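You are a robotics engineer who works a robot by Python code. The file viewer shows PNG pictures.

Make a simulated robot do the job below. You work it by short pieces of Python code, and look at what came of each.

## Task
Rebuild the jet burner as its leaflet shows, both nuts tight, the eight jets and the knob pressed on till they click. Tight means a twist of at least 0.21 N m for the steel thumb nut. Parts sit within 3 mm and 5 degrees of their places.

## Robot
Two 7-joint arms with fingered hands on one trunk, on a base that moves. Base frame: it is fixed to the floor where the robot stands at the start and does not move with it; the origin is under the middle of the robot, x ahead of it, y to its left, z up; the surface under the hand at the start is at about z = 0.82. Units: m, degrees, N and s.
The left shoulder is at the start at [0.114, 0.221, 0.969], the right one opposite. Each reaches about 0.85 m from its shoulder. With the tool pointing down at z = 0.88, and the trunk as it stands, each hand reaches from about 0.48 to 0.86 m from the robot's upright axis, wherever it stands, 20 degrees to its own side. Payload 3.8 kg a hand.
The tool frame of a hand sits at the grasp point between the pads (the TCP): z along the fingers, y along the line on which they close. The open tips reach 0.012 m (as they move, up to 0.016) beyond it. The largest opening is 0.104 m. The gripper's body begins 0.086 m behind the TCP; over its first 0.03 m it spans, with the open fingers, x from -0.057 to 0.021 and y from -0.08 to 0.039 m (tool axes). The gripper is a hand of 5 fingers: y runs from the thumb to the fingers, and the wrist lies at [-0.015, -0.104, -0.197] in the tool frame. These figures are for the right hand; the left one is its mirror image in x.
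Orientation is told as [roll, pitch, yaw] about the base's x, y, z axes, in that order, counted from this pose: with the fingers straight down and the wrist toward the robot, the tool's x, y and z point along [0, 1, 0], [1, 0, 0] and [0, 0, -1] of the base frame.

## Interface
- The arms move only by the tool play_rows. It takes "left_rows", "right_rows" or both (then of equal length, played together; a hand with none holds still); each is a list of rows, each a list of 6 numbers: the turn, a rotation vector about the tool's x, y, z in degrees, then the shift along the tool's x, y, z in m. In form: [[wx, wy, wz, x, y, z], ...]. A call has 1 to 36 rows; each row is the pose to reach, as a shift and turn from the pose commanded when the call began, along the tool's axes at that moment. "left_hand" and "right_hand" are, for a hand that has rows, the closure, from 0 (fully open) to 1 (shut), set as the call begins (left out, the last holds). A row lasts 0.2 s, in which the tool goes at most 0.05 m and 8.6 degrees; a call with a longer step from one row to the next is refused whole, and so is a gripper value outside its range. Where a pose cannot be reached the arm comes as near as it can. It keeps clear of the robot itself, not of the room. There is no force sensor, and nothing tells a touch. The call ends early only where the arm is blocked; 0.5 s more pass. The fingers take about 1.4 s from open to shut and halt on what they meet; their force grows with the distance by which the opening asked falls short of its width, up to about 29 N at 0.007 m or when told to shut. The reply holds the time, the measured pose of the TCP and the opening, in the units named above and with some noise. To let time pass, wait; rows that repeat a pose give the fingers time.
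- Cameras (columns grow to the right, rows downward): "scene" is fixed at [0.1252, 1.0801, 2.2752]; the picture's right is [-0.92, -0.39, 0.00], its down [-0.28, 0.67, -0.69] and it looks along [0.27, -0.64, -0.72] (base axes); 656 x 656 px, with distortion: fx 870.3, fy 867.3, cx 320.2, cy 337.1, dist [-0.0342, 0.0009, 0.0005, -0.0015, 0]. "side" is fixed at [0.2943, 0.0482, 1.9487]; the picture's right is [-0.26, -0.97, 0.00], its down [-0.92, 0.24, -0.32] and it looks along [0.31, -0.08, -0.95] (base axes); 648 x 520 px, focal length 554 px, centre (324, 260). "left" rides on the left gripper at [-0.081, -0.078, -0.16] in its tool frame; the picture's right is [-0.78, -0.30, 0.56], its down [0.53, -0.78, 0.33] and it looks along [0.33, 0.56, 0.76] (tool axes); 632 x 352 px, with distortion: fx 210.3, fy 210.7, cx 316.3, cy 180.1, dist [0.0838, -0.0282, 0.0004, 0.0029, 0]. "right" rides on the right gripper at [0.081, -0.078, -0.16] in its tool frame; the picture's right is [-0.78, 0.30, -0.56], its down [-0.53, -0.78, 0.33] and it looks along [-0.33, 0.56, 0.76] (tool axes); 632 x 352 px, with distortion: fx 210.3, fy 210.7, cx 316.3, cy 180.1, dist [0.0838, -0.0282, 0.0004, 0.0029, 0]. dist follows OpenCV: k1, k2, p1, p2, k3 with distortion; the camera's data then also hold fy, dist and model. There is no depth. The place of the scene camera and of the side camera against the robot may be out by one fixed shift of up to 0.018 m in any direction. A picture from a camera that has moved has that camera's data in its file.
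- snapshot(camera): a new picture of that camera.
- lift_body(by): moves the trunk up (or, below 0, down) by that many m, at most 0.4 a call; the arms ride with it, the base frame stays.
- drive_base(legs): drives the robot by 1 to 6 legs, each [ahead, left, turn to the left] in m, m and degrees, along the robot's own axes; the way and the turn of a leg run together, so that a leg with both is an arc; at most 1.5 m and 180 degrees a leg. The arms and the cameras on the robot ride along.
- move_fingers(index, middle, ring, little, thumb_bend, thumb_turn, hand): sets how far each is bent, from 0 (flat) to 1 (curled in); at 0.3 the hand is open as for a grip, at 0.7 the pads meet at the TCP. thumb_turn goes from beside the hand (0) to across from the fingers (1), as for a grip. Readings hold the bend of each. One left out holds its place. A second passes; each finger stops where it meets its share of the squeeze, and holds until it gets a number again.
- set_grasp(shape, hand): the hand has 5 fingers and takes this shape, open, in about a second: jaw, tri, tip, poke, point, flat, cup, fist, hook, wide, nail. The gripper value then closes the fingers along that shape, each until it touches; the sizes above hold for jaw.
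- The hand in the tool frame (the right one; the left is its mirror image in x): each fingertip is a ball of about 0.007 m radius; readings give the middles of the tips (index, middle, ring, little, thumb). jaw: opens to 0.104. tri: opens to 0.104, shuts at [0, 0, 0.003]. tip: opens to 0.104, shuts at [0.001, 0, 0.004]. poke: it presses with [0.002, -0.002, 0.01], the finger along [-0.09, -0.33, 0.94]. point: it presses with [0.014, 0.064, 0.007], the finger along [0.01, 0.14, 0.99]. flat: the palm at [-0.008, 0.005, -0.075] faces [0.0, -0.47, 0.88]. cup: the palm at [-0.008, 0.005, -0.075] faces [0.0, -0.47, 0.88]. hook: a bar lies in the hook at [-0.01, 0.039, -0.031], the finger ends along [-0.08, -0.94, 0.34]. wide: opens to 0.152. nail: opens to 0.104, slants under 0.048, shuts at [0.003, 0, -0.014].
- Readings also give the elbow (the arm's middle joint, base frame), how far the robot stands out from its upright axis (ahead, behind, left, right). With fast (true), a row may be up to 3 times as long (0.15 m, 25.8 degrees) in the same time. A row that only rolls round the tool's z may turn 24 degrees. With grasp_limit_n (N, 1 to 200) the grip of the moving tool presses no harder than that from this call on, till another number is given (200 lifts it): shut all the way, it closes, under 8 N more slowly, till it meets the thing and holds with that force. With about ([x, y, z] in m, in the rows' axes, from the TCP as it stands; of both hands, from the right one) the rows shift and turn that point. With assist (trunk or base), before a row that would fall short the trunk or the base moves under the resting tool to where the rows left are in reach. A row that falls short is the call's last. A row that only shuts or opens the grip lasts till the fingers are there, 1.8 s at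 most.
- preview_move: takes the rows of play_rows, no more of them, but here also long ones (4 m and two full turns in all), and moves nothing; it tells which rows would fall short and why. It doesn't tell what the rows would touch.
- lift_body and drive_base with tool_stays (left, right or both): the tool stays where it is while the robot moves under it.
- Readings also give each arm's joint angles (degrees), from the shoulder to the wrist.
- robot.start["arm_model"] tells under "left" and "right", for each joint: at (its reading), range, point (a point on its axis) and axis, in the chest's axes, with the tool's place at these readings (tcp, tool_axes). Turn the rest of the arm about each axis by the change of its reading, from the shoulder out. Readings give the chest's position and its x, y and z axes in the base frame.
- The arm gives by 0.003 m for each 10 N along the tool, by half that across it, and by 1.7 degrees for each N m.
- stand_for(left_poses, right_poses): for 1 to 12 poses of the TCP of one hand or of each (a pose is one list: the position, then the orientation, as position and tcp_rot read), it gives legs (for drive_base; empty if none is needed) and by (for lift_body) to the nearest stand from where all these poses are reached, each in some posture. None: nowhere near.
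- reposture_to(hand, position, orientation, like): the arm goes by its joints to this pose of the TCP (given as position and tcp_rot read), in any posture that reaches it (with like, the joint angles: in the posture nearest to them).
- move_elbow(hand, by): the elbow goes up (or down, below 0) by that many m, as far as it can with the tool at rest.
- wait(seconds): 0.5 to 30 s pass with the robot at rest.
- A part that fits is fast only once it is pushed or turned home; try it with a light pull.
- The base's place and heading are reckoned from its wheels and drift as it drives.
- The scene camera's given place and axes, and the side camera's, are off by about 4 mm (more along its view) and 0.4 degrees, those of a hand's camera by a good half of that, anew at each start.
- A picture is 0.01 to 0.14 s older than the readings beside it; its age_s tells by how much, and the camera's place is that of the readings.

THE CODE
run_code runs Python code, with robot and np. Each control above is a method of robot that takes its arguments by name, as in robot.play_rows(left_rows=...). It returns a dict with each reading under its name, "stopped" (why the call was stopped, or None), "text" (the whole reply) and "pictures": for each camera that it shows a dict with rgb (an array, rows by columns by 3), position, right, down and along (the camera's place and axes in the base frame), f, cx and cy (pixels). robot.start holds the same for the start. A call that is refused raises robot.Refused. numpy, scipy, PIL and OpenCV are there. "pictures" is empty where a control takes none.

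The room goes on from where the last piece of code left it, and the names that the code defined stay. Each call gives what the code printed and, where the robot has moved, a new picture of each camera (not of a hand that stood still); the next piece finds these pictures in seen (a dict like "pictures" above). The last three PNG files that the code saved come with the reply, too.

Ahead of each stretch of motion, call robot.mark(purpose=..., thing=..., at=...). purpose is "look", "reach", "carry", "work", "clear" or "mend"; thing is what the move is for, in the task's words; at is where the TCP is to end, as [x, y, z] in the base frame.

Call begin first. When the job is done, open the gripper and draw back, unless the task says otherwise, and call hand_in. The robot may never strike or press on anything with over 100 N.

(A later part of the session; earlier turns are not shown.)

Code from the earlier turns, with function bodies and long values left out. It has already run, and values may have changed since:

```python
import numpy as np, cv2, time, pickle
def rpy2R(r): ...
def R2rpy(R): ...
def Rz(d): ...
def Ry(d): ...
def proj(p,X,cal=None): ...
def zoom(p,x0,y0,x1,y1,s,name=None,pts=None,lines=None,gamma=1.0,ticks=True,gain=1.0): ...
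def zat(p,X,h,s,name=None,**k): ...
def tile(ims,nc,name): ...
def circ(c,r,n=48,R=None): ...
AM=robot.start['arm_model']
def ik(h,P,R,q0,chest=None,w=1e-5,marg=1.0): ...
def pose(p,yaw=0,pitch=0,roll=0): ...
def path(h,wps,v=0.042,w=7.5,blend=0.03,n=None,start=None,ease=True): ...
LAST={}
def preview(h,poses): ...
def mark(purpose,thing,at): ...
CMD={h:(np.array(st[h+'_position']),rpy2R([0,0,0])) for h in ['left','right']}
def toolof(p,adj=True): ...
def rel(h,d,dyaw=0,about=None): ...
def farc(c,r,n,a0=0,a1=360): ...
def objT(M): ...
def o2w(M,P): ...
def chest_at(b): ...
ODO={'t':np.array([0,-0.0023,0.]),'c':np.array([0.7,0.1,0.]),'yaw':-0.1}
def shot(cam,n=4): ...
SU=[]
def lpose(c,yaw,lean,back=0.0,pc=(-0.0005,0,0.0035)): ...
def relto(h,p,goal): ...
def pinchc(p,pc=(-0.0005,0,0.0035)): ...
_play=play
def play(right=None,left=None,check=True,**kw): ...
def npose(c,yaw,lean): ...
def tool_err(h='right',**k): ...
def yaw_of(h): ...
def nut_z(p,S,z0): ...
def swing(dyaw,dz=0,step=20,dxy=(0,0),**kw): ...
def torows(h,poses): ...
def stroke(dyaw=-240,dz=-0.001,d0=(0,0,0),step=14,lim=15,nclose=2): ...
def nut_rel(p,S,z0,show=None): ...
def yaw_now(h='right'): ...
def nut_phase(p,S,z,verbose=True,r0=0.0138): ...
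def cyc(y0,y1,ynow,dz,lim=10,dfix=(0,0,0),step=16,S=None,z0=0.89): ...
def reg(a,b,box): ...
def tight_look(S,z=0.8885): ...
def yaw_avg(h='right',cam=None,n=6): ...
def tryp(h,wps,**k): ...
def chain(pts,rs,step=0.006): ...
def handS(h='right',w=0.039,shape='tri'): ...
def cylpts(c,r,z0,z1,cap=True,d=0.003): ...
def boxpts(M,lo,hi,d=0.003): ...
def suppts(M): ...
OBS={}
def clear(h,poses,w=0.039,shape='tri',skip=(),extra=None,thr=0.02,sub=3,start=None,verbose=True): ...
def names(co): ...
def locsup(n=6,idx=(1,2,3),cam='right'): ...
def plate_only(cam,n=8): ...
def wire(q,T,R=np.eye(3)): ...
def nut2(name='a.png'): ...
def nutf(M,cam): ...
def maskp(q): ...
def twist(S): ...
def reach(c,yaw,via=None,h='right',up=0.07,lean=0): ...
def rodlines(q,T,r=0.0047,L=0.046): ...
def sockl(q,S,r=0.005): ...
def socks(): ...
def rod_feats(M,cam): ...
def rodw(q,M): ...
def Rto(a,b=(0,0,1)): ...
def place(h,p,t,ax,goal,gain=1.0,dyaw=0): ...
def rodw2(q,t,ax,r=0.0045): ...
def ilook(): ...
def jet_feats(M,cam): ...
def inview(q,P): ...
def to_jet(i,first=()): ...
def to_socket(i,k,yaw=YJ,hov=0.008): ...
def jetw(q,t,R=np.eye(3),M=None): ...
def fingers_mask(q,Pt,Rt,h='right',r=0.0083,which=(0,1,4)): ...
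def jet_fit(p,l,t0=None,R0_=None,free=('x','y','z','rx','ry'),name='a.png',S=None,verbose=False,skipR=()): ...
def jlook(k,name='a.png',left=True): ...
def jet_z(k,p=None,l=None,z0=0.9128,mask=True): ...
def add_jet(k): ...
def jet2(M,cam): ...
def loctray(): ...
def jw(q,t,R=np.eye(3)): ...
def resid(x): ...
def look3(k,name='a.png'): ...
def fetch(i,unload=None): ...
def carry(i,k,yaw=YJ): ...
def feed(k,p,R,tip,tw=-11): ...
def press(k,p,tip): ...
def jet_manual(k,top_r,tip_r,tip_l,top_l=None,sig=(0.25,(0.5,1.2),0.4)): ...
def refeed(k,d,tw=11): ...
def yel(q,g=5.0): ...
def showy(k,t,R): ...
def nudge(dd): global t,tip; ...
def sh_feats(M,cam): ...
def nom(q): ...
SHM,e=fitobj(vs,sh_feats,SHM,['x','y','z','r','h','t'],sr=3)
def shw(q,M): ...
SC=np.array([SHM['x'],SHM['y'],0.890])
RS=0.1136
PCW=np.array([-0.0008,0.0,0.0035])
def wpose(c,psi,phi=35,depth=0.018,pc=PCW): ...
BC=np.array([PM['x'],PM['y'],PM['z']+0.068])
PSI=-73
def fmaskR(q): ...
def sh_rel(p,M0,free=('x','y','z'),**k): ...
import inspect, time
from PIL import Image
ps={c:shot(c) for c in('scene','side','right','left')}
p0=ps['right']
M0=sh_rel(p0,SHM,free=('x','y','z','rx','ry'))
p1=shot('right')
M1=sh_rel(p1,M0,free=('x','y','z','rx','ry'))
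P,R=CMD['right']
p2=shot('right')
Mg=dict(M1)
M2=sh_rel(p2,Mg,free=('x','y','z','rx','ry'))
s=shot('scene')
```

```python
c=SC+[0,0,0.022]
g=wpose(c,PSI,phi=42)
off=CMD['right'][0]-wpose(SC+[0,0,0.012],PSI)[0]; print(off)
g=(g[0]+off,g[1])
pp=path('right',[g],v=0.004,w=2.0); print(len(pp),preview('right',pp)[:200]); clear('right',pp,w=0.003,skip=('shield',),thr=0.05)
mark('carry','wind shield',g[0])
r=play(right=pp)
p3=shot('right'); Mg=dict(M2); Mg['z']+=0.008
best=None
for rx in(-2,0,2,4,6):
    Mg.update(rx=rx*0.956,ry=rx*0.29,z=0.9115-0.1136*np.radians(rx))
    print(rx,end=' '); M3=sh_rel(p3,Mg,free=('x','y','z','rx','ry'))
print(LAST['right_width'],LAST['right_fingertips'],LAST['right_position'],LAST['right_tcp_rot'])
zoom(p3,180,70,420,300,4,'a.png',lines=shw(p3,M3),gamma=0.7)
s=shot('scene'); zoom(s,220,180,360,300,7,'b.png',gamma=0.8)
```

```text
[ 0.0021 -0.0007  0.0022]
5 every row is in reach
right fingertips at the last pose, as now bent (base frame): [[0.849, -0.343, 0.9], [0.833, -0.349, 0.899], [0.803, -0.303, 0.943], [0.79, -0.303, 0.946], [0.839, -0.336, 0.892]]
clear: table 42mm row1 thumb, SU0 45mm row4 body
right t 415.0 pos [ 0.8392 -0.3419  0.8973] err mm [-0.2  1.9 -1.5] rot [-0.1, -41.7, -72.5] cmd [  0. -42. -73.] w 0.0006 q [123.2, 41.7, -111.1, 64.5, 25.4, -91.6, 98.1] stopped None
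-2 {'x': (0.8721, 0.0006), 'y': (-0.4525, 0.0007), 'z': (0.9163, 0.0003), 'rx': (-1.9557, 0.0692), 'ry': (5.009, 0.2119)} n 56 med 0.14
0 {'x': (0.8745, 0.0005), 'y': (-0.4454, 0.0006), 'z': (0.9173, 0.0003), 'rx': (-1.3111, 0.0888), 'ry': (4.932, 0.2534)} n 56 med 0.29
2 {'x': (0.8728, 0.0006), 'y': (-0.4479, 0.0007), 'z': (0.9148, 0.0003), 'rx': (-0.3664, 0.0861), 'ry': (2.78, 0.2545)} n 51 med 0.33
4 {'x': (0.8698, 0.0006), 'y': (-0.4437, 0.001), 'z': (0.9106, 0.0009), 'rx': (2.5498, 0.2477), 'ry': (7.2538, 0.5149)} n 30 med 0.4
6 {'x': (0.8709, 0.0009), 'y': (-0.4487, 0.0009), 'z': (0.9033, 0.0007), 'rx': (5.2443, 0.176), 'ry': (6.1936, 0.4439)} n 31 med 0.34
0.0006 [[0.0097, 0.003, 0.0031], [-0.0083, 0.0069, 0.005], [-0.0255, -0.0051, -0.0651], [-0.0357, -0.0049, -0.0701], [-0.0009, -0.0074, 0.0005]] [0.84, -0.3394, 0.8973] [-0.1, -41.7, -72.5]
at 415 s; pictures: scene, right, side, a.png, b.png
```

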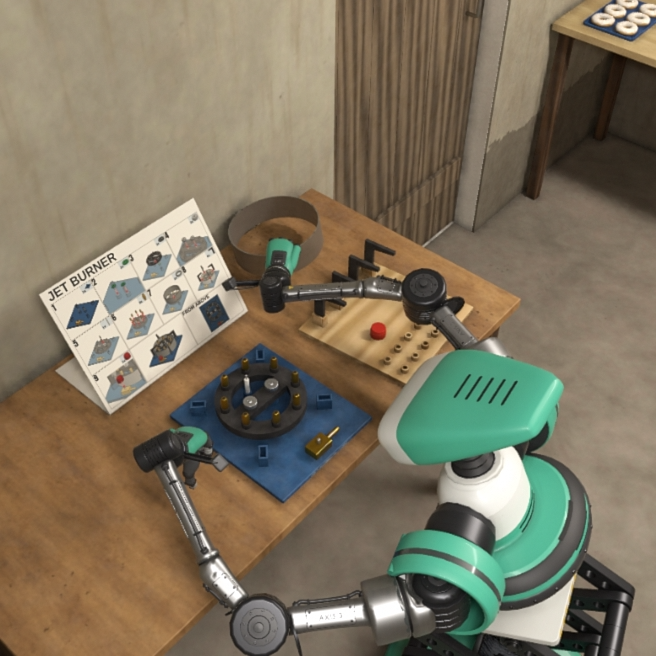

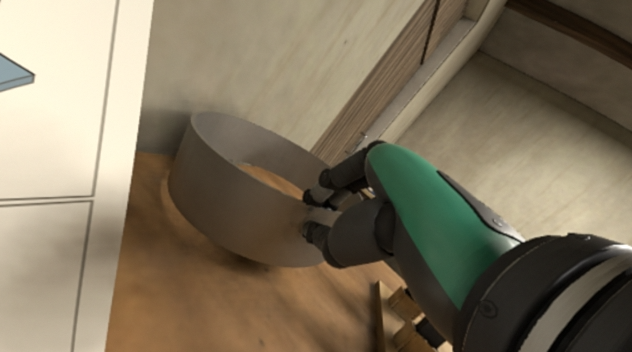

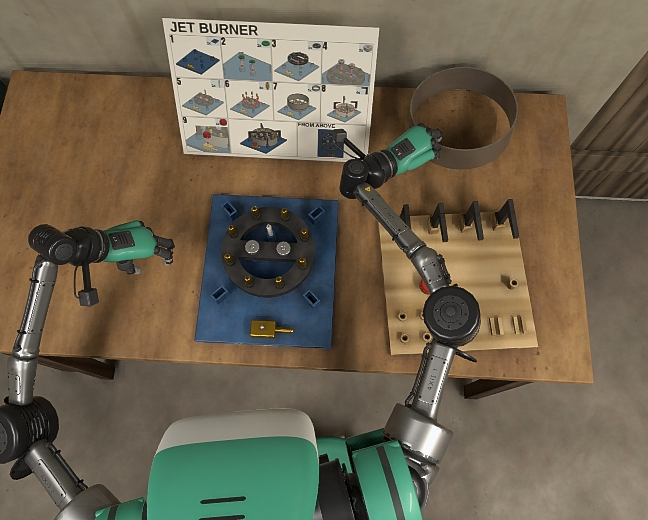

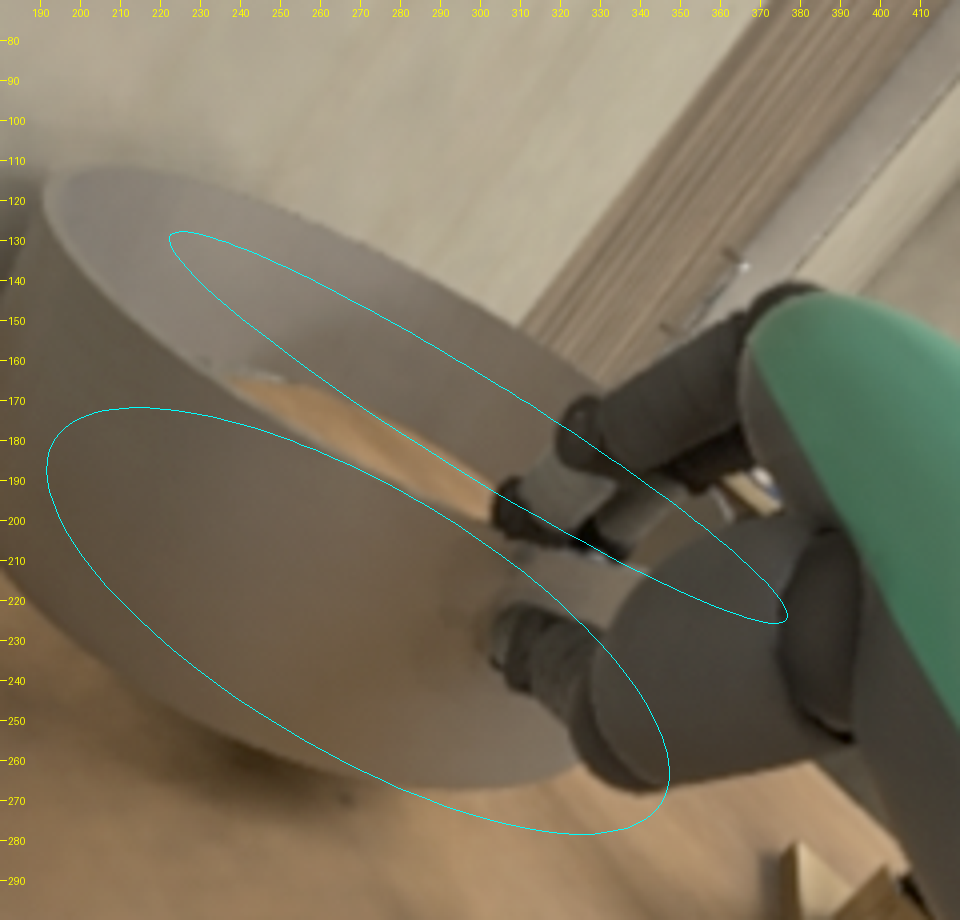

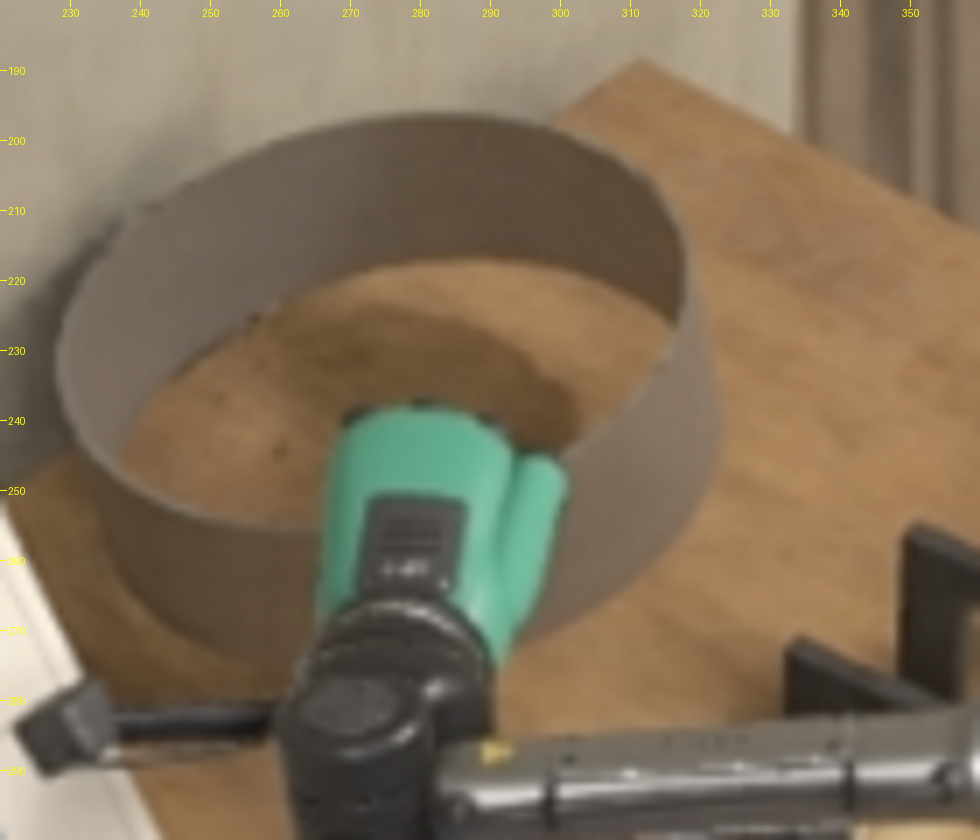

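```python
sd=shot('side'); 
zoom(sd,395,55,535,185,7,'a.png',gamma=0.8)
zoom(p3,150,90,400,290,5,'b.png',gamma=0.7)
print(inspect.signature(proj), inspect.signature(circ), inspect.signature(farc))
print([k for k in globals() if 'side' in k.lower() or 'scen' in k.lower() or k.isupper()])
```

```text
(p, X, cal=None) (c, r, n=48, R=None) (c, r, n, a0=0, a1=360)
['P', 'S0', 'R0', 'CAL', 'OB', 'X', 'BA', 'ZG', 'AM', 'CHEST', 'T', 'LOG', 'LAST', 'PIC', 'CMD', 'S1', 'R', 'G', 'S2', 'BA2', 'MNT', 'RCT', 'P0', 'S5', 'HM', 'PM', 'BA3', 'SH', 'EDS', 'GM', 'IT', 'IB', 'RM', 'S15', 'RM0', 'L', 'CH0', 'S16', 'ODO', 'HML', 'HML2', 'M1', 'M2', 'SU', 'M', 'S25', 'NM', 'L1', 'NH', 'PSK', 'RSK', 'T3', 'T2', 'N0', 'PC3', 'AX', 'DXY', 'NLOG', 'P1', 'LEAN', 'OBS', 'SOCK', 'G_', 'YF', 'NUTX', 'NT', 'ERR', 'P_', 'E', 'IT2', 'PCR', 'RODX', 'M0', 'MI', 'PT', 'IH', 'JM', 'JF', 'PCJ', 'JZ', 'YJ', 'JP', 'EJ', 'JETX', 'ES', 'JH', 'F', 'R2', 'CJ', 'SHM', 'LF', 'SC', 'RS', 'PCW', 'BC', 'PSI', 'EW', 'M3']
at 415 s; pictures: a.png, b.png
```

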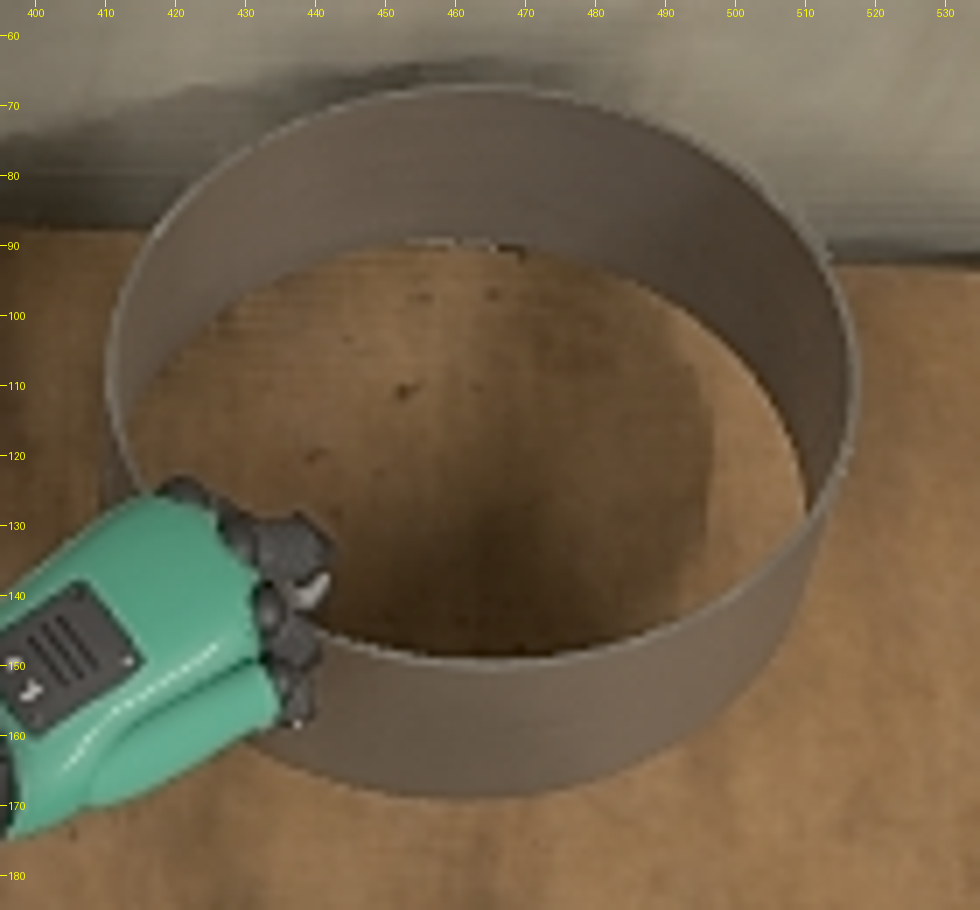

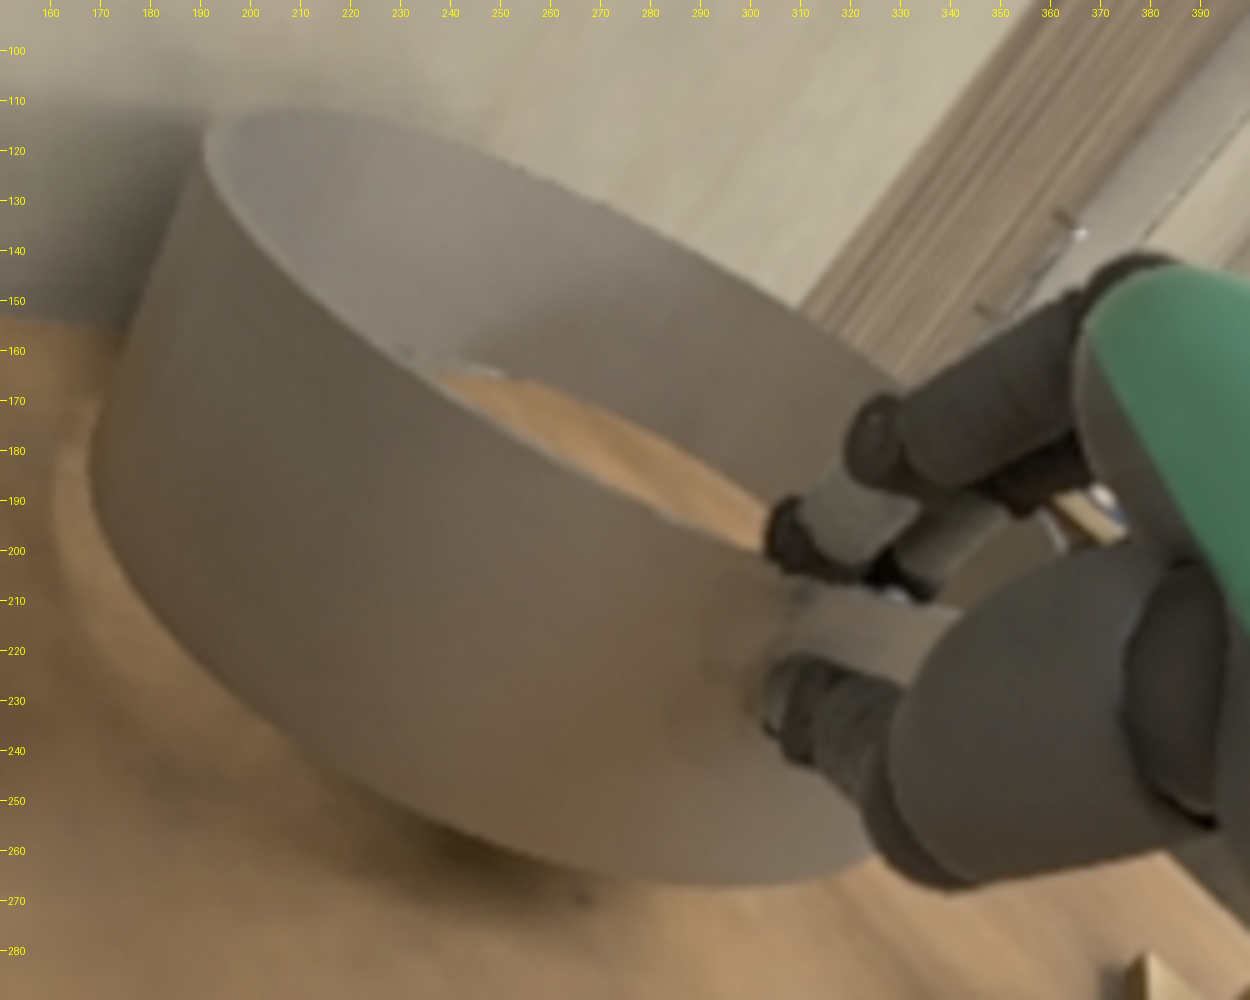

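```python
from scipy.optimize import least_squares
from scipy.spatial import cKDTree
def shfit(obs,M0):
    def mk(v): 
        M=dict(M0); M.update(x=v[0],y=v[1],z=v[2],rx=v[3],ry=v[4]); return M
    def res(v):
        M=mk(v); t,R=objT(M); out=[]
        for q,z_,r_,pts in obs:
            c=np.asarray(proj(q,circ(t+R[:,2]*z_,r_,n=1500,R=R)))
            out+=list(cKDTree(c).query(np.array(pts,float))[0])
        return np.array(out)
    s=least_squares(res,[M0['x'],M0['y'],M0['z'],M0['rx'],M0['ry']],x_scale=[1e-3,1e-3,1e-3,.5,.5],diff_step=None,jac='3-point',loss='soft_l1')
    return mk(s.x),res(s.x)
h=SHM['h']
obs=[(sd,0,RS,[(410.5,109),(417,89),(440,71),(465,67.3),(490,74),(510,89),(517,109),(511,128),(490,144.5),(465,149.7),(445,147)]),
     (sd,-h,RS+0.0017,[(440,165),(462,169),(485,164.5),(500,155)]),
     (p3,0,RS,[(192,121),(200,136),(220,155),(250,176),(280,192),(210,111.5),(250,123),(290,141.5),(320,159)]),
     (p3,-h,RS+0.0017,[(169,190),(180,212),(200,231),(230,251),(260,263),(295,267),(320,263)])]
Mg=dict(SHM); Mg.update(x=0.895,y=-0.435,z=0.915,rx=2,ry=12)
Mq,rr=shfit(obs,Mg); print({k:round(float(v),4) for k,v in Mq.items()},rr.round(1))
Mq=sh_rel(p3,Mq,free=('x','y','z','rx','ry'))
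t,R=objT(Mq); b=circ(t-R[:,2]*h,RS,n=360,R=R); i=np.argmin(b[:,2]); print('lowest',b[i],'highest',b[:,2].max(),'axis',R[:,2])
Pt,Rt=toolof(p3)
for nm,f in zip(('index','middle','ring','little','thumb'),LAST['right_fingertips']):
    w=Pt+Rt@np.array(f); l=R.T@(w-t); print(nm,'radial %.1f depth %.1f ang %.1f'%((np.hypot(l[0],l[1])-RS)*1e3,-l[2]*1e3,np.degrees(np.arctan2(l[1],l[0]))))
print('shield axis in tool',Rt.T@R[:,2],'centre in tool',Rt.T@(t-Pt))
zoom(p3,150,90,400,290,4,'b.png',gamma=0.7,lines=shw(p3,Mq)); zoom(sd,395,55,535,185,6,'a.png',gamma=0.8,lines=shw(sd,Mq))
```

```text
{'x': 0.8999, 'y': -0.4391, 'z': 0.9102, 'yaw': 0.0, 'rx': -4.0738, 'ry': 7.5703, 'r': 0.1136, 't': 0.0034, 'h': 0.0686} [0.  0.1 0.9 0.6 0.4 0.2 0.1 0.4 0.9 0.8 0.6 1.1 0.6 0.4 0.1 0.4 0.3 0.1 0.3 0.1 0.2 0.7 0.5 0.1 1.2 0.2 0.1 1.3 1.8 0.2 0.1]
{'x': (0.8986, 0.0002), 'y': (-0.4396, 0.0003), 'z': (0.9113, 0.0002), 'rx': (-4.2307, 0.0509), 'ry': (8.1637, 0.1509)} n 104 med 0.26
lowest [ 0.9885 -0.3933  0.8254] highest 0.8616854530302102 axis [0.1416 0.0738 0.9872]
index radial -6.0 depth 14.7 ang 116.3
middle radial -5.6 depth 16.5 ang 126.1
ring radial 53.8 depth -26.2 ang 127.8
little radial 60.7 depth -28.5 ang 130.7
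thumb radial 5.4 depth 21.0 ang 120.2
shield axis in tool [ 0.1561  0.6362 -0.7555] centre in tool [0.0295 0.0918 0.0625]
at 415 s; pictures: b.png, a.png
```

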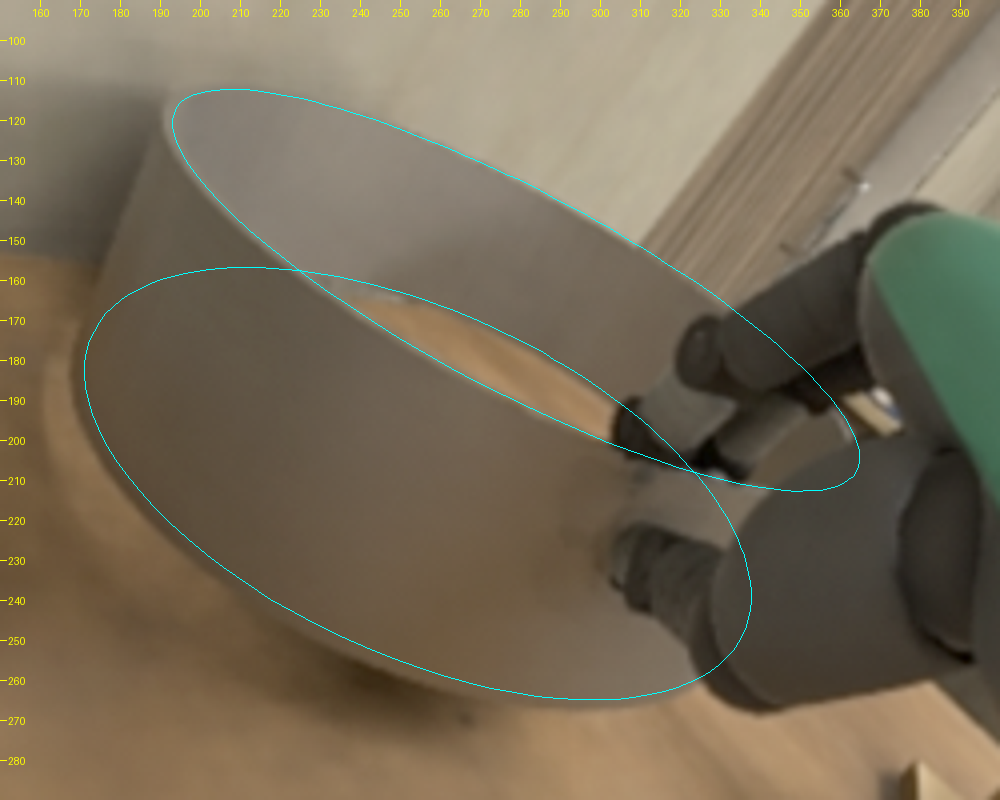

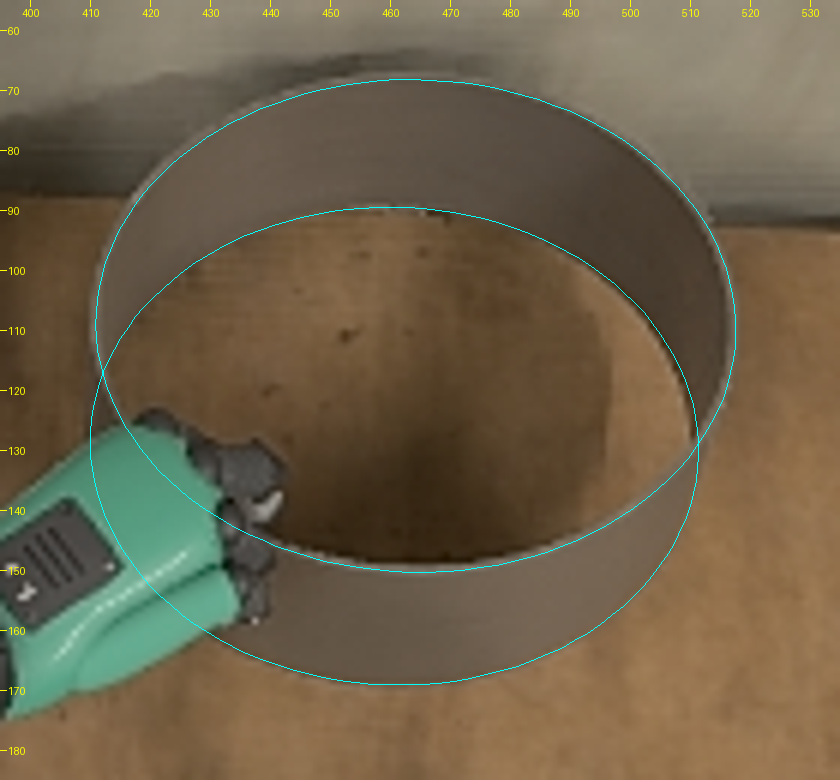

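```python
print(ODO)
names=[k for k,v in globals().items() if callable(v) and getattr(v,'__module__',None) in(None,'__main__',pose.__module__) and not k.startswith('_')]
print(names)
from scipy.spatial.transform import Rotation as Ro
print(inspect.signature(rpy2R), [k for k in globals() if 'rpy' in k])
def two(c,ax,leanR=20,leanL=20,depth=0.016):
    """both hands on the rim of a shield with top centre c; ax: turn of the pinch line from the y axis"""
    c=np.array(c,float); u=Rz(ax)@[0,1,0]
    return lpose(c-RS*u-[0,0,depth],90+ax,leanR,pc=PCW), lpose(c+RS*u-[0,0,depth],-90+ax,-leanL,pc=PCW*[-1,1,1])
def plist(p): return [float(v) for v in list(p[0])+list(R2rpy(p[1]))]
print(PCW)
for ax in(0,-10,-20):
  for ln in(15,25,35):
    c=np.array([0.877,-0.44,0.89]); a,b=two(c,ax,ln,ln); a2,b2=two(c+[0,0,0.135],ax,ln,ln)
    try:
        r=robot.stand_for(left_poses=[plist(b),plist(b2)],right_poses=[plist(a),plist(a2)]); print(ax,ln,r['text'][:200].replace('\n',' | '))
    except Exception as e: print(ax,ln,e)
```

```text
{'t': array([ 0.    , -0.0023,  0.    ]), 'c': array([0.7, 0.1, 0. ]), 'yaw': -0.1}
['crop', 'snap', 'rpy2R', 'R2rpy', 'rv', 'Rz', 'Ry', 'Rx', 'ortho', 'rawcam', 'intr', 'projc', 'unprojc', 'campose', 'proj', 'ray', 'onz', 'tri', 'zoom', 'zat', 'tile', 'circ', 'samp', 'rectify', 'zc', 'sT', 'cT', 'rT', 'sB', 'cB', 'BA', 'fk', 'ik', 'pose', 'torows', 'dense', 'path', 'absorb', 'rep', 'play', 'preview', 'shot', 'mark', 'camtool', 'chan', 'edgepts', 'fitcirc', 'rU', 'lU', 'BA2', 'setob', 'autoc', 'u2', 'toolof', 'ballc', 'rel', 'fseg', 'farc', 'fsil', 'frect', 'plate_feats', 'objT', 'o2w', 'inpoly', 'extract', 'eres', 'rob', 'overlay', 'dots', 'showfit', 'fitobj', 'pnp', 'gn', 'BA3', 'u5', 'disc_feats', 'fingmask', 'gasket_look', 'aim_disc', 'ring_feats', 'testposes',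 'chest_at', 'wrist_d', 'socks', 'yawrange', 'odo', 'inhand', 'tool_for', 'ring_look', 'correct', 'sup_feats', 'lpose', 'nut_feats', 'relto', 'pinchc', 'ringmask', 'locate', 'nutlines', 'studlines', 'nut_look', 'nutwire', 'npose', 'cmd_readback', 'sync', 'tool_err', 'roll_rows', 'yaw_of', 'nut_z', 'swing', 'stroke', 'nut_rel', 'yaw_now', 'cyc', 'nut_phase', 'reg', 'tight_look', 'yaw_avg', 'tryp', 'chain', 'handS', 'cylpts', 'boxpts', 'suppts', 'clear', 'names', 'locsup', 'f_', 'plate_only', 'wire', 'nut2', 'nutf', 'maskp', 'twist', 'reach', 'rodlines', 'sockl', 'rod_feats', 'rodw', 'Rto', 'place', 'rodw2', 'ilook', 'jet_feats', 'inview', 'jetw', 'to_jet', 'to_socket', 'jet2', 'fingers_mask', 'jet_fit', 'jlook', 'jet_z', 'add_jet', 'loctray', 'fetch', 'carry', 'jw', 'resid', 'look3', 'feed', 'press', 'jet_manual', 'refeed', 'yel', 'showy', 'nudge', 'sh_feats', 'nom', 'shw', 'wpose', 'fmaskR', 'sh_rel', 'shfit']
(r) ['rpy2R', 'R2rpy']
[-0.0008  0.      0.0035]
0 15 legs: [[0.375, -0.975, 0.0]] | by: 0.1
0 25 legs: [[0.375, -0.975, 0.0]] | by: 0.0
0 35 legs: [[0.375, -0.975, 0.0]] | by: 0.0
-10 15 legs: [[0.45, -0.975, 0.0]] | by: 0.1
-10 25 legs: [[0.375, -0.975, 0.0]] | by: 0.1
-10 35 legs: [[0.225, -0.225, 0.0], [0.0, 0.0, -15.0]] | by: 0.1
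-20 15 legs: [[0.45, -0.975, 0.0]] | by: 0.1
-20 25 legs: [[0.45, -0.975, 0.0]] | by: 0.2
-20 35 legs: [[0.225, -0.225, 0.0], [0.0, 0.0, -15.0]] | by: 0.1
at 415 s; pictures: scene, side
```

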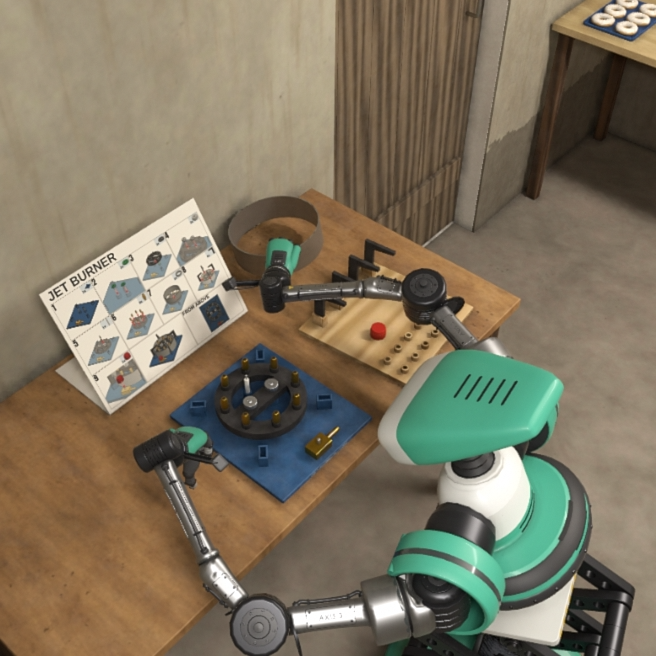

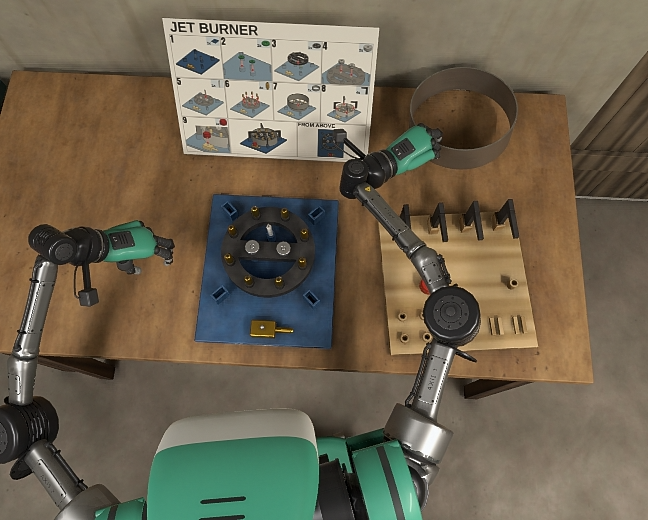

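```python
def chest_at2(b,dz=0.0):
    cp,cR=chest_at(b); return (cp+[0,0,0.005+dz],cR)
QR=np.array([120,45,-60,70,60,-60,10.]); QL=np.array(LAST['left_joint angles'],float)
def ikm(h,p,ch,q0s):
    best=None
    for q0 in q0s:
        q,e=ik(h,p[0],p[1],np.array(q0,float),ch)
        if best is None or e<best[1]-1e-4: best=(q,e)
        if e<3e-4: break
    return best
def marg(h,q):
    rg=np.array(AM[h]['range']); return np.minimum(q-rg[:,0],rg[:,1]-q)
nrm=np.array([0.950,-0.311]); LEG=np.array([0.34,-0.48])
t0=time.time()
c=np.array([0.878,-0.44,0.89])
for by,hd,de in((-0.15,-17,0.26),(-0.25,-17,0.28),(-0.25,-10,0.28),(-0.33,-10,0.28),(-0.40,0,0.26)):
    bx=0.46+(-de+0.311*(by-0.04))/0.95; b=(bx,by,hd); l=Rz(-hd)[:2,:2]@(LEG-[bx,by]); print('base',np.round(b,3),'leg ahead/left',l.round(3),'shield',(Rz(-hd)[:2,:2]@(c[:2]-[bx,by])).round(3))
    for ax in(0,-15):
        for ln in(15,30):
            o=[]
            for dz in(0,0.135):
                a,bb=two(c+[0,0,dz],ax,ln,ln); ch=chest_at2(b)
                qr,er=ikm('right',a,ch,[QL,QR]); ql,el=ikm('left',bb,ch,[QL,QR*[1,1,1,1,1,1,-1]])
                o.append('R %.0fmm j4 %.0f m%.0f | L %.0fmm j4 %.0f m%.0f'%(er*1e3,qr[3],marg('right',qr).min(),el*1e3,ql[3],marg('left',ql).min()))
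            print('  ',ax,ln,'  ||  '.join(o))
print(time.time()-t0)
```

```text
base [  0.124  -0.15  -17.   ] leg ahead/left [ 0.303 -0.252] shield [ 0.806 -0.057]
   0 15 R 70mm j4 11 m9 | L 0mm j4 39 m34  ||  R 90mm j4 11 m9 | L 12mm j4 11 m9
   0 30 R 38mm j4 11 m9 | L 0mm j4 64 m44  ||  R 57mm j4 11 m9 | L 0mm j4 47 m36
   -15 15 R 32mm j4 11 m9 | L 22mm j4 11 m9  ||  R 53mm j4 11 m9 | L 44mm j4 11 m9
   -15 30 R 0mm j4 24 m22 | L 0mm j4 39 m35  ||  R 18mm j4 11 m9 | L 9mm j4 11 m9
base [  0.07  -0.25 -17.  ] leg ahead/left [ 0.325 -0.141] shield [0.828 0.054]
   0 15 R 85mm j4 11 m9 | L 0mm j4 18 m16  ||  R 104mm j4 11 m9 | L 22mm j4 11 m9
   0 30 R 52mm j4 11 m9 | L 0mm j4 58 m51  ||  R 70mm j4 11 m9 | L 0mm j4 38 m36
   -15 15 R 47mm j4 11 m9 | L 36mm j4 11 m9  ||  R 67mm j4 11 m9 | L 57mm j4 11 m9
   -15 30 R 12mm j4 11 m9 | L 2mm j4 11 m9  ||  R 33mm j4 11 m9 | L 22mm j4 11 m9
base [  0.07  -0.25 -10.  ] leg ahead/left [ 0.306 -0.18 ] shield [ 0.828 -0.047]
   0 15 R 67mm j4 11 m9 | L 17mm j4 11 m9  ||  R 87mm j4 11 m9 | L 40mm j4 11 m9
   0 30 R 33mm j4 11 m9 | L 0mm j4 43 m37  ||  R 53mm j4 11 m9 | L 6mm j4 11 m9
   -15 15 R 28mm j4 11 m9 | L 54mm j4 11 m9  ||  R 50mm j4 11 m9 | L 74mm j4 11 m9
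   -15 30 R 0mm j4 31 m29 | L 20mm j4 11 m9  ||  R 15mm j4 11 m9 | L 40mm j4 11 m9
base [  0.044  -0.33  -10.   ] leg ahead/left [ 0.317 -0.096] shield [0.84  0.036]
   0 15 R 74mm j4 11 m9 | L 24mm j4 11 m9  ||  R 94mm j4 11 m9 | L 46mm j4 11 m9
   0 30 R 41mm j4 11 m9 | L 0mm j4 37 m35  ||  R 59mm j4 11 m9 | L 11mm j4 11 m9
   -15 15 R 37mm j4 11 m9 | L 61mm j4 11 m9  ||  R 58mm j4 11 m9 | L 82mm j4 11 m9
   -15 30 R 2mm j4 11 m9 | L 28mm j4 11 m9  ||  R 23mm j4 11 m9 | L 47mm j4 11 m9
base [ 0.042 -0.4    0.   ] leg ahead/left [ 0.298 -0.08 ] shield [ 0.836 -0.04 ]
   0 15 R 46mm j4 11 m9 | L 46mm j4 11 m9  ||  R 67mm j4 11 m9 | L 67mm j4 11 m9
   0 30 R 11mm j4 11 m9 | L 12mm j4 11 m9  ||  R 32mm j4 11 m9 | L 32mm j4 11 m9
   -15 15 R 9mm j4 11 m9 | L 84mm j4 11 m9  ||  R 31mm j4 11 m9 | L 103mm j4 11 m9
   -15 30 R 0mm j4 51 m48 | L 51mm j4 11 m9  ||  R 0mm j4 24 m22 | L 69mm j4 11 m9
75.29428577423096
at 415 s; pictures: none, as the robot has not moved
```

```python
psi=-63; gp=np.array([0.814,-0.353,0.872]); c=gp+Rz(psi)@[RS,0,0]+[0,0,0.018]
g=wpose(c,psi); g=(g[0]+[0.0021,-0.0007,0.0018],g[1])
mid=wpose(c+[0.004,0.0015,0.012],psi-2,phi=37); mid=(mid[0]+[0.0021,-0.0007,0.0022],mid[1])
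pp=path('right',[mid,g],v=0.006,w=2.2,blend=0.004); print(len(pp),preview('right',pp)[:100]); clear('right',pp,w=0.003,skip=('shield',),thr=0.05)
mark('mend','wind shield',g[0])
r=play(right=pp)
p4=shot('right'); sd=shot('side'); print(LAST['right_width'],LAST['right_fingertips'],LAST['right_elbow'])
zoom(sd,395,55,535,195,6,'a.png',gamma=0.8); zoom(p4,150,90,400,290,4,'b.png',gamma=0.7)
```

```text
9 every row is in reach
right fingertips at the last pose, as now bent (base frame): [[0.828, -0.347, 
clear: SU0 -4mm row9 body, table 30mm row9 thumb, SU1 37mm row9 body
right t 417.1 pos [ 0.8152 -0.3489  0.8775] err mm [-0.7  2.6  0.8] rot [0.1, -35.0, -62.6] cmd [ -0. -35. -63.] w 0.0007 q [127.5, 55.0, -112.2, 80.8, 28.0, -84.2, 95.7] stopped None
0.0007 [[0.0076, 0.0043, 0.003], [-0.0084, 0.0056, 0.004], [-0.0255, -0.0051, -0.0651], [-0.0357, -0.0049, -0.0701], [0.0014, -0.0087, 0.0007]] [0.4033, -0.2841, 1.0137]
at 417 s; pictures: scene, right, side, a.png, b.png
```

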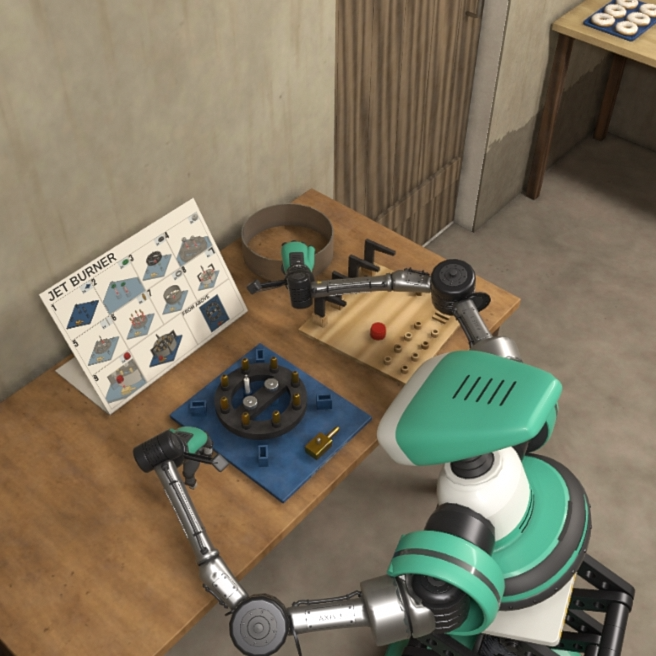

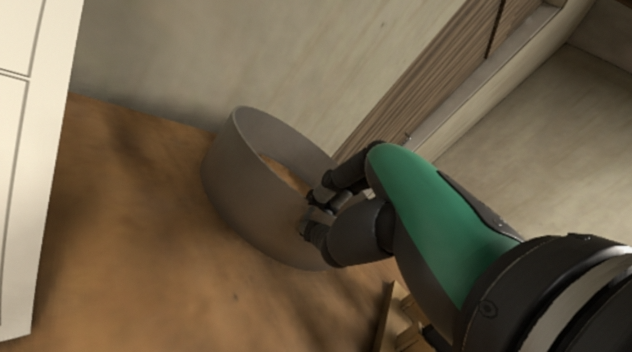

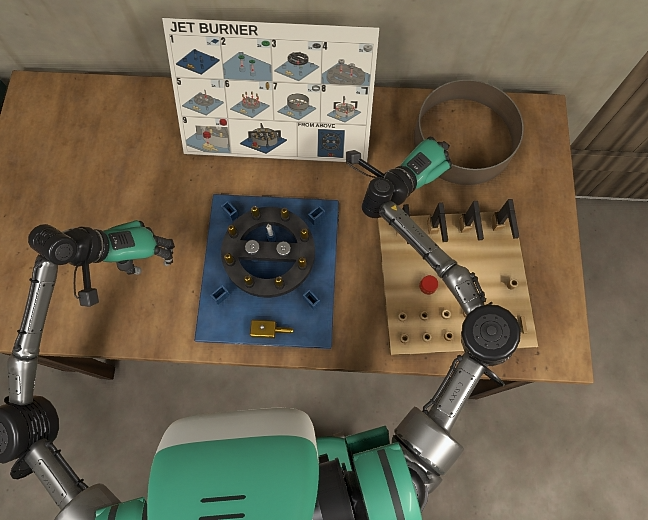

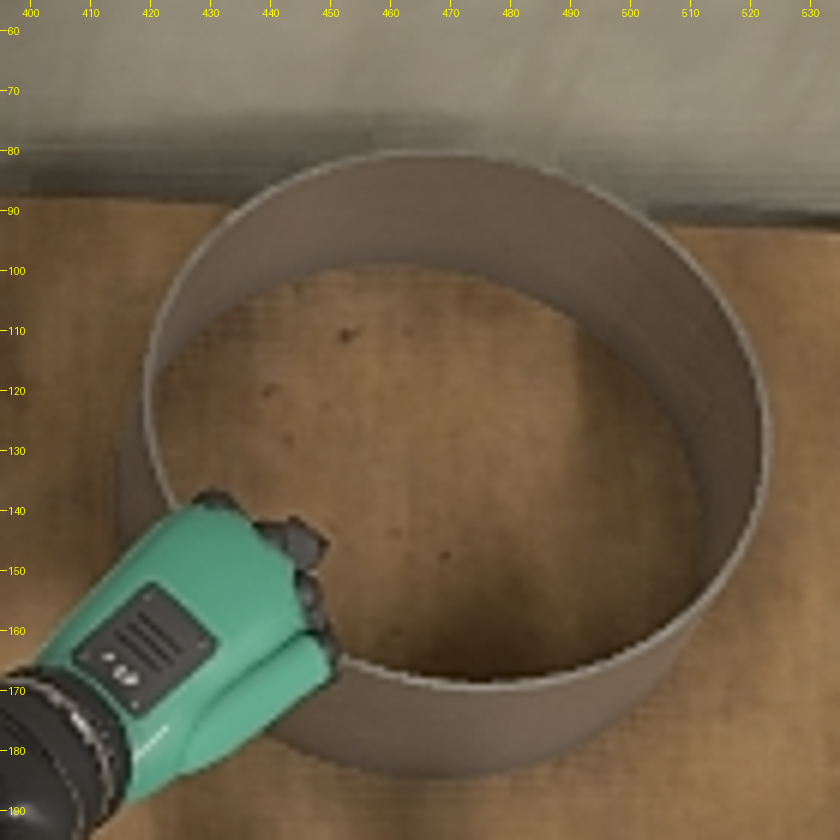

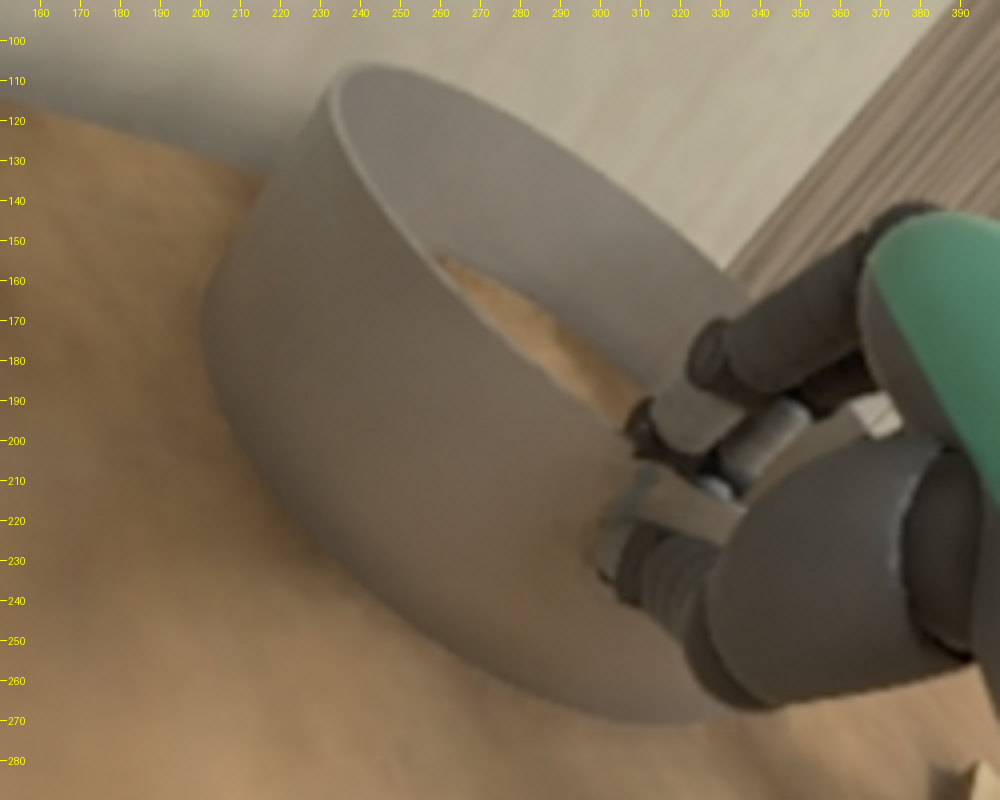

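```python
s=shot('scene',6); sd=shot('side',6)
def supw(q,M):
    L=[[0,0,-0.104],[0,0,0],[0.081,0,0],[0.081,0,-0.009],[0.023,0,-0.018],[0.023,0,-0.104]]
    return [np.array(proj(q,np.array([o2w(M,np.array(v)+[0,dy,0]) for v in L]))) for dy in(-0.0047,0.0047)]
ims=[zoom(s,285,255,365,335,7,None,lines=sum([supw(s,SU[i]) for i in range(2)],[]),gamma=0.7),zoom(sd,370,175,450,255,7,None,lines=sum([supw(sd,SU[i]) for i in range(2)],[]),gamma=0.7),
zoom(s,285,255,365,335,7,None,gamma=0.7),zoom(sd,370,175,450,255,7,None,gamma=0.7)]
tile(ims,2,'a.png')
M4=sh_rel(p4,dict(SHM,x=0.868,y=-0.451),free=('x','y','z','rx','ry'))
```

```text
{'x': (0.8667, 0.0003), 'y': (-0.4526, 0.0003), 'z': (0.8916, 0.0003), 'rx': (0.1392, 0.0651), 'ry': (0.3162, 0.1595)} n 106 med 0.23
at 417 s; pictures: a.png
```

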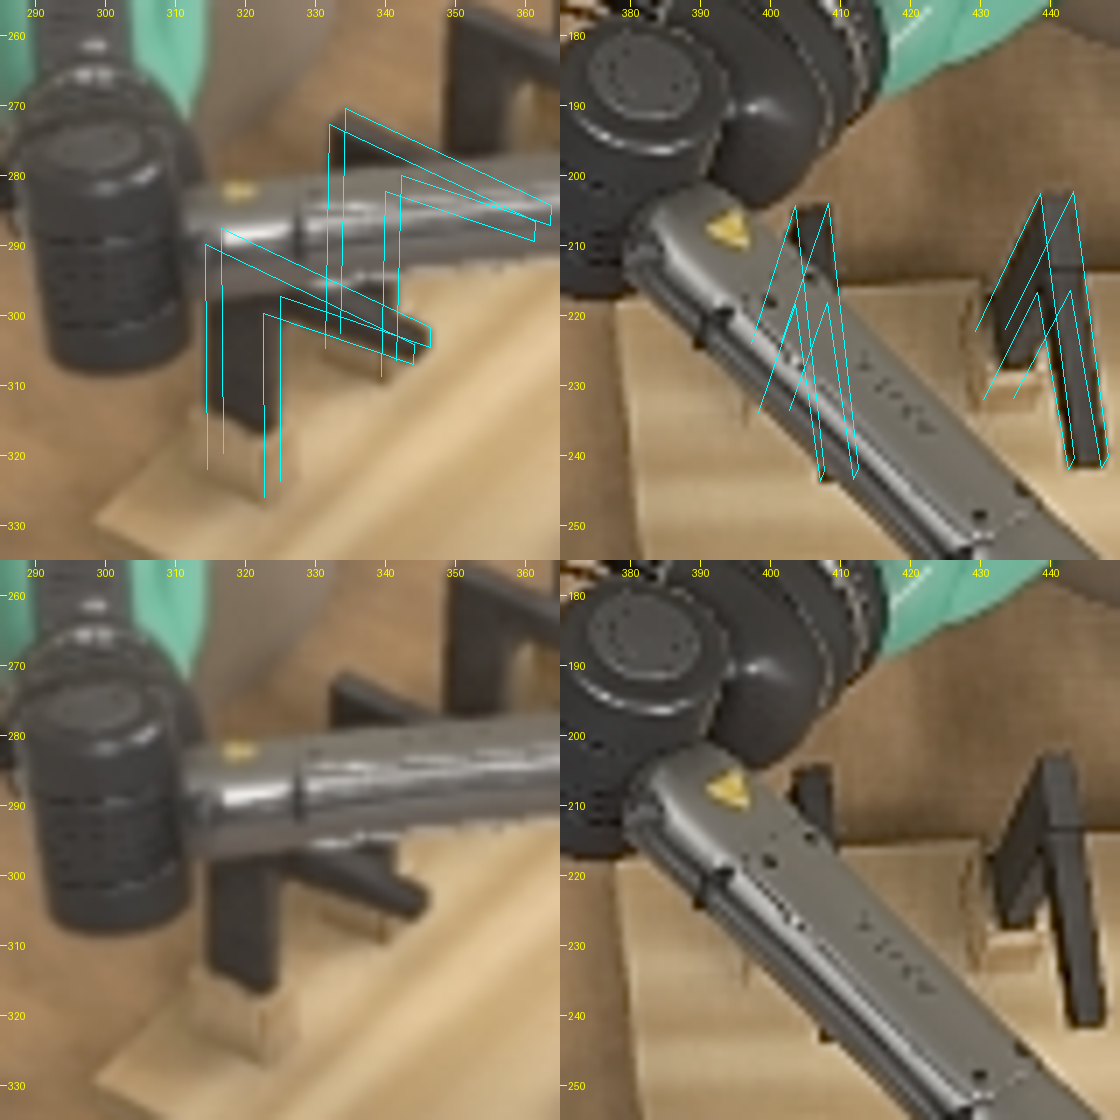

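```python
SC=np.array([0.867,-0.452,0.890]); SHM.update(x=SC[0],y=SC[1])
OBS['shield']=cylpts(SC,RS,0.822,0.890,cap=False)
AXW=-18; LNW=35; BN=(0.118,-0.149,-20)
gR,gL=two(SC,AXW,LNW,LNW)
ch=chest_at2(BN)
for nm,dd in(('pick',[0,0,0]),('hover',[-0.02,0.007,0.04]),('up',[-0.045,0.016,0.135])):
    qr,er=ikm('right',(gR[0]+dd,gR[1]),ch,[QL]); ql,el=ikm('left',(gL[0]+dd,gL[1]),ch,[QL]); print(nm,qr.round(),round(er*1e3,1),ql.round(),round(el*1e3,1))
def tobase(p,b0,b1):
    """pose that rides to p when the base goes from b0 to b1"""
    Q=Rz(b0[2]-b1[2]); return (Q@(p[0]-[b1[0],b1[1],0])+[b0[0],b0[1],0],Q@p[1])
B0=(0.10,0.159,0.1)
preL=tobase((gL[0]+[-0.11,0.04,0.11],gL[1]),B0,BN); preR=(np.array([0.735,-0.47,0.985]),gR[1])
P,R=CMD['right']
w1=(P+[0.004,0,0.05],R); w2=(np.array([0.80,-0.38,0.985]),Rz(-35)@Ry(-15)@rpy2R([0,0,0])); w3=lpose([0.76,-0.43,0.995],25,15)
ppR=path('right',[w1,w2,w3,preR],v=0.04,w=8.2); print(len(ppR),preview('right',ppR)[:300]); clear('right',ppR,w=0.03,thr=0.04)
ppL=path('left',[preL],n=len(ppR)); print(len(ppL),preview('left',ppL)[:200]); clear('left',ppL,w=0.03,thr=0.04)
print(preL[0],R2rpy(preL[1]),R2rpy(preR[1]))
for h,g in(('right',gR),('left',gL)): clear(h,[(g[0]+[-0.02,0.007,0.04],g[1]),g],w=0.03,start=(g[0]+[-0.11,0.04,0.11],g[1]),thr=0.05)
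```

```text
pick [107.  21. -56.  40.  93. -69. -91.] 0.0 [106.  19. -59.  50.  88. -63. -77.] 0.0
hover [108.  25. -55.  50.  93. -72. -85.] 0.0 [108.  23. -58.  57.  87. -67. -71.] 0.0
up [117.  25. -54.  49.  93. -79. -79.] 0.0 [117.  22. -57.  57.  88. -75. -66.] 0.0
21 right hand would fall short: row 18, 19, 20, 21 (row 18: the arm is stretched; short by 0.008 m and 8.0 degrees; no clear posture reaches the last pose from here; it does with the base 0.0 m ahead and -0.1 to the left; it does with the tool turned by [-9.0, -29.0, 0.0] degrees about the base axes; w
clear: SU0 -1mm row1 body, shield 7mm row2 thumb, table 26mm row1 thumb, SU1 37mm row1 body
21 every row is in reach
left fingertips at the last pose, as now bent (base frame): [[0.779, 0.219, 0.977], [0.794, 0.22, 0.988], [0.772, 0.255, 1.045], [0.777, 0.257, 1.057], [0.784, 0.278, 0.984]]
clear: 
[0.7836 0.245  0.9864] [ 35.    0.  -87.9] [-35.   0.  72.]
clear: shield 13mm row2 index, table 28mm row2 index
clear: shield 13mm row2 index, table 28mm row2 index, leaflet 48mm row2 thumb
at 417 s; pictures: scene, side
```

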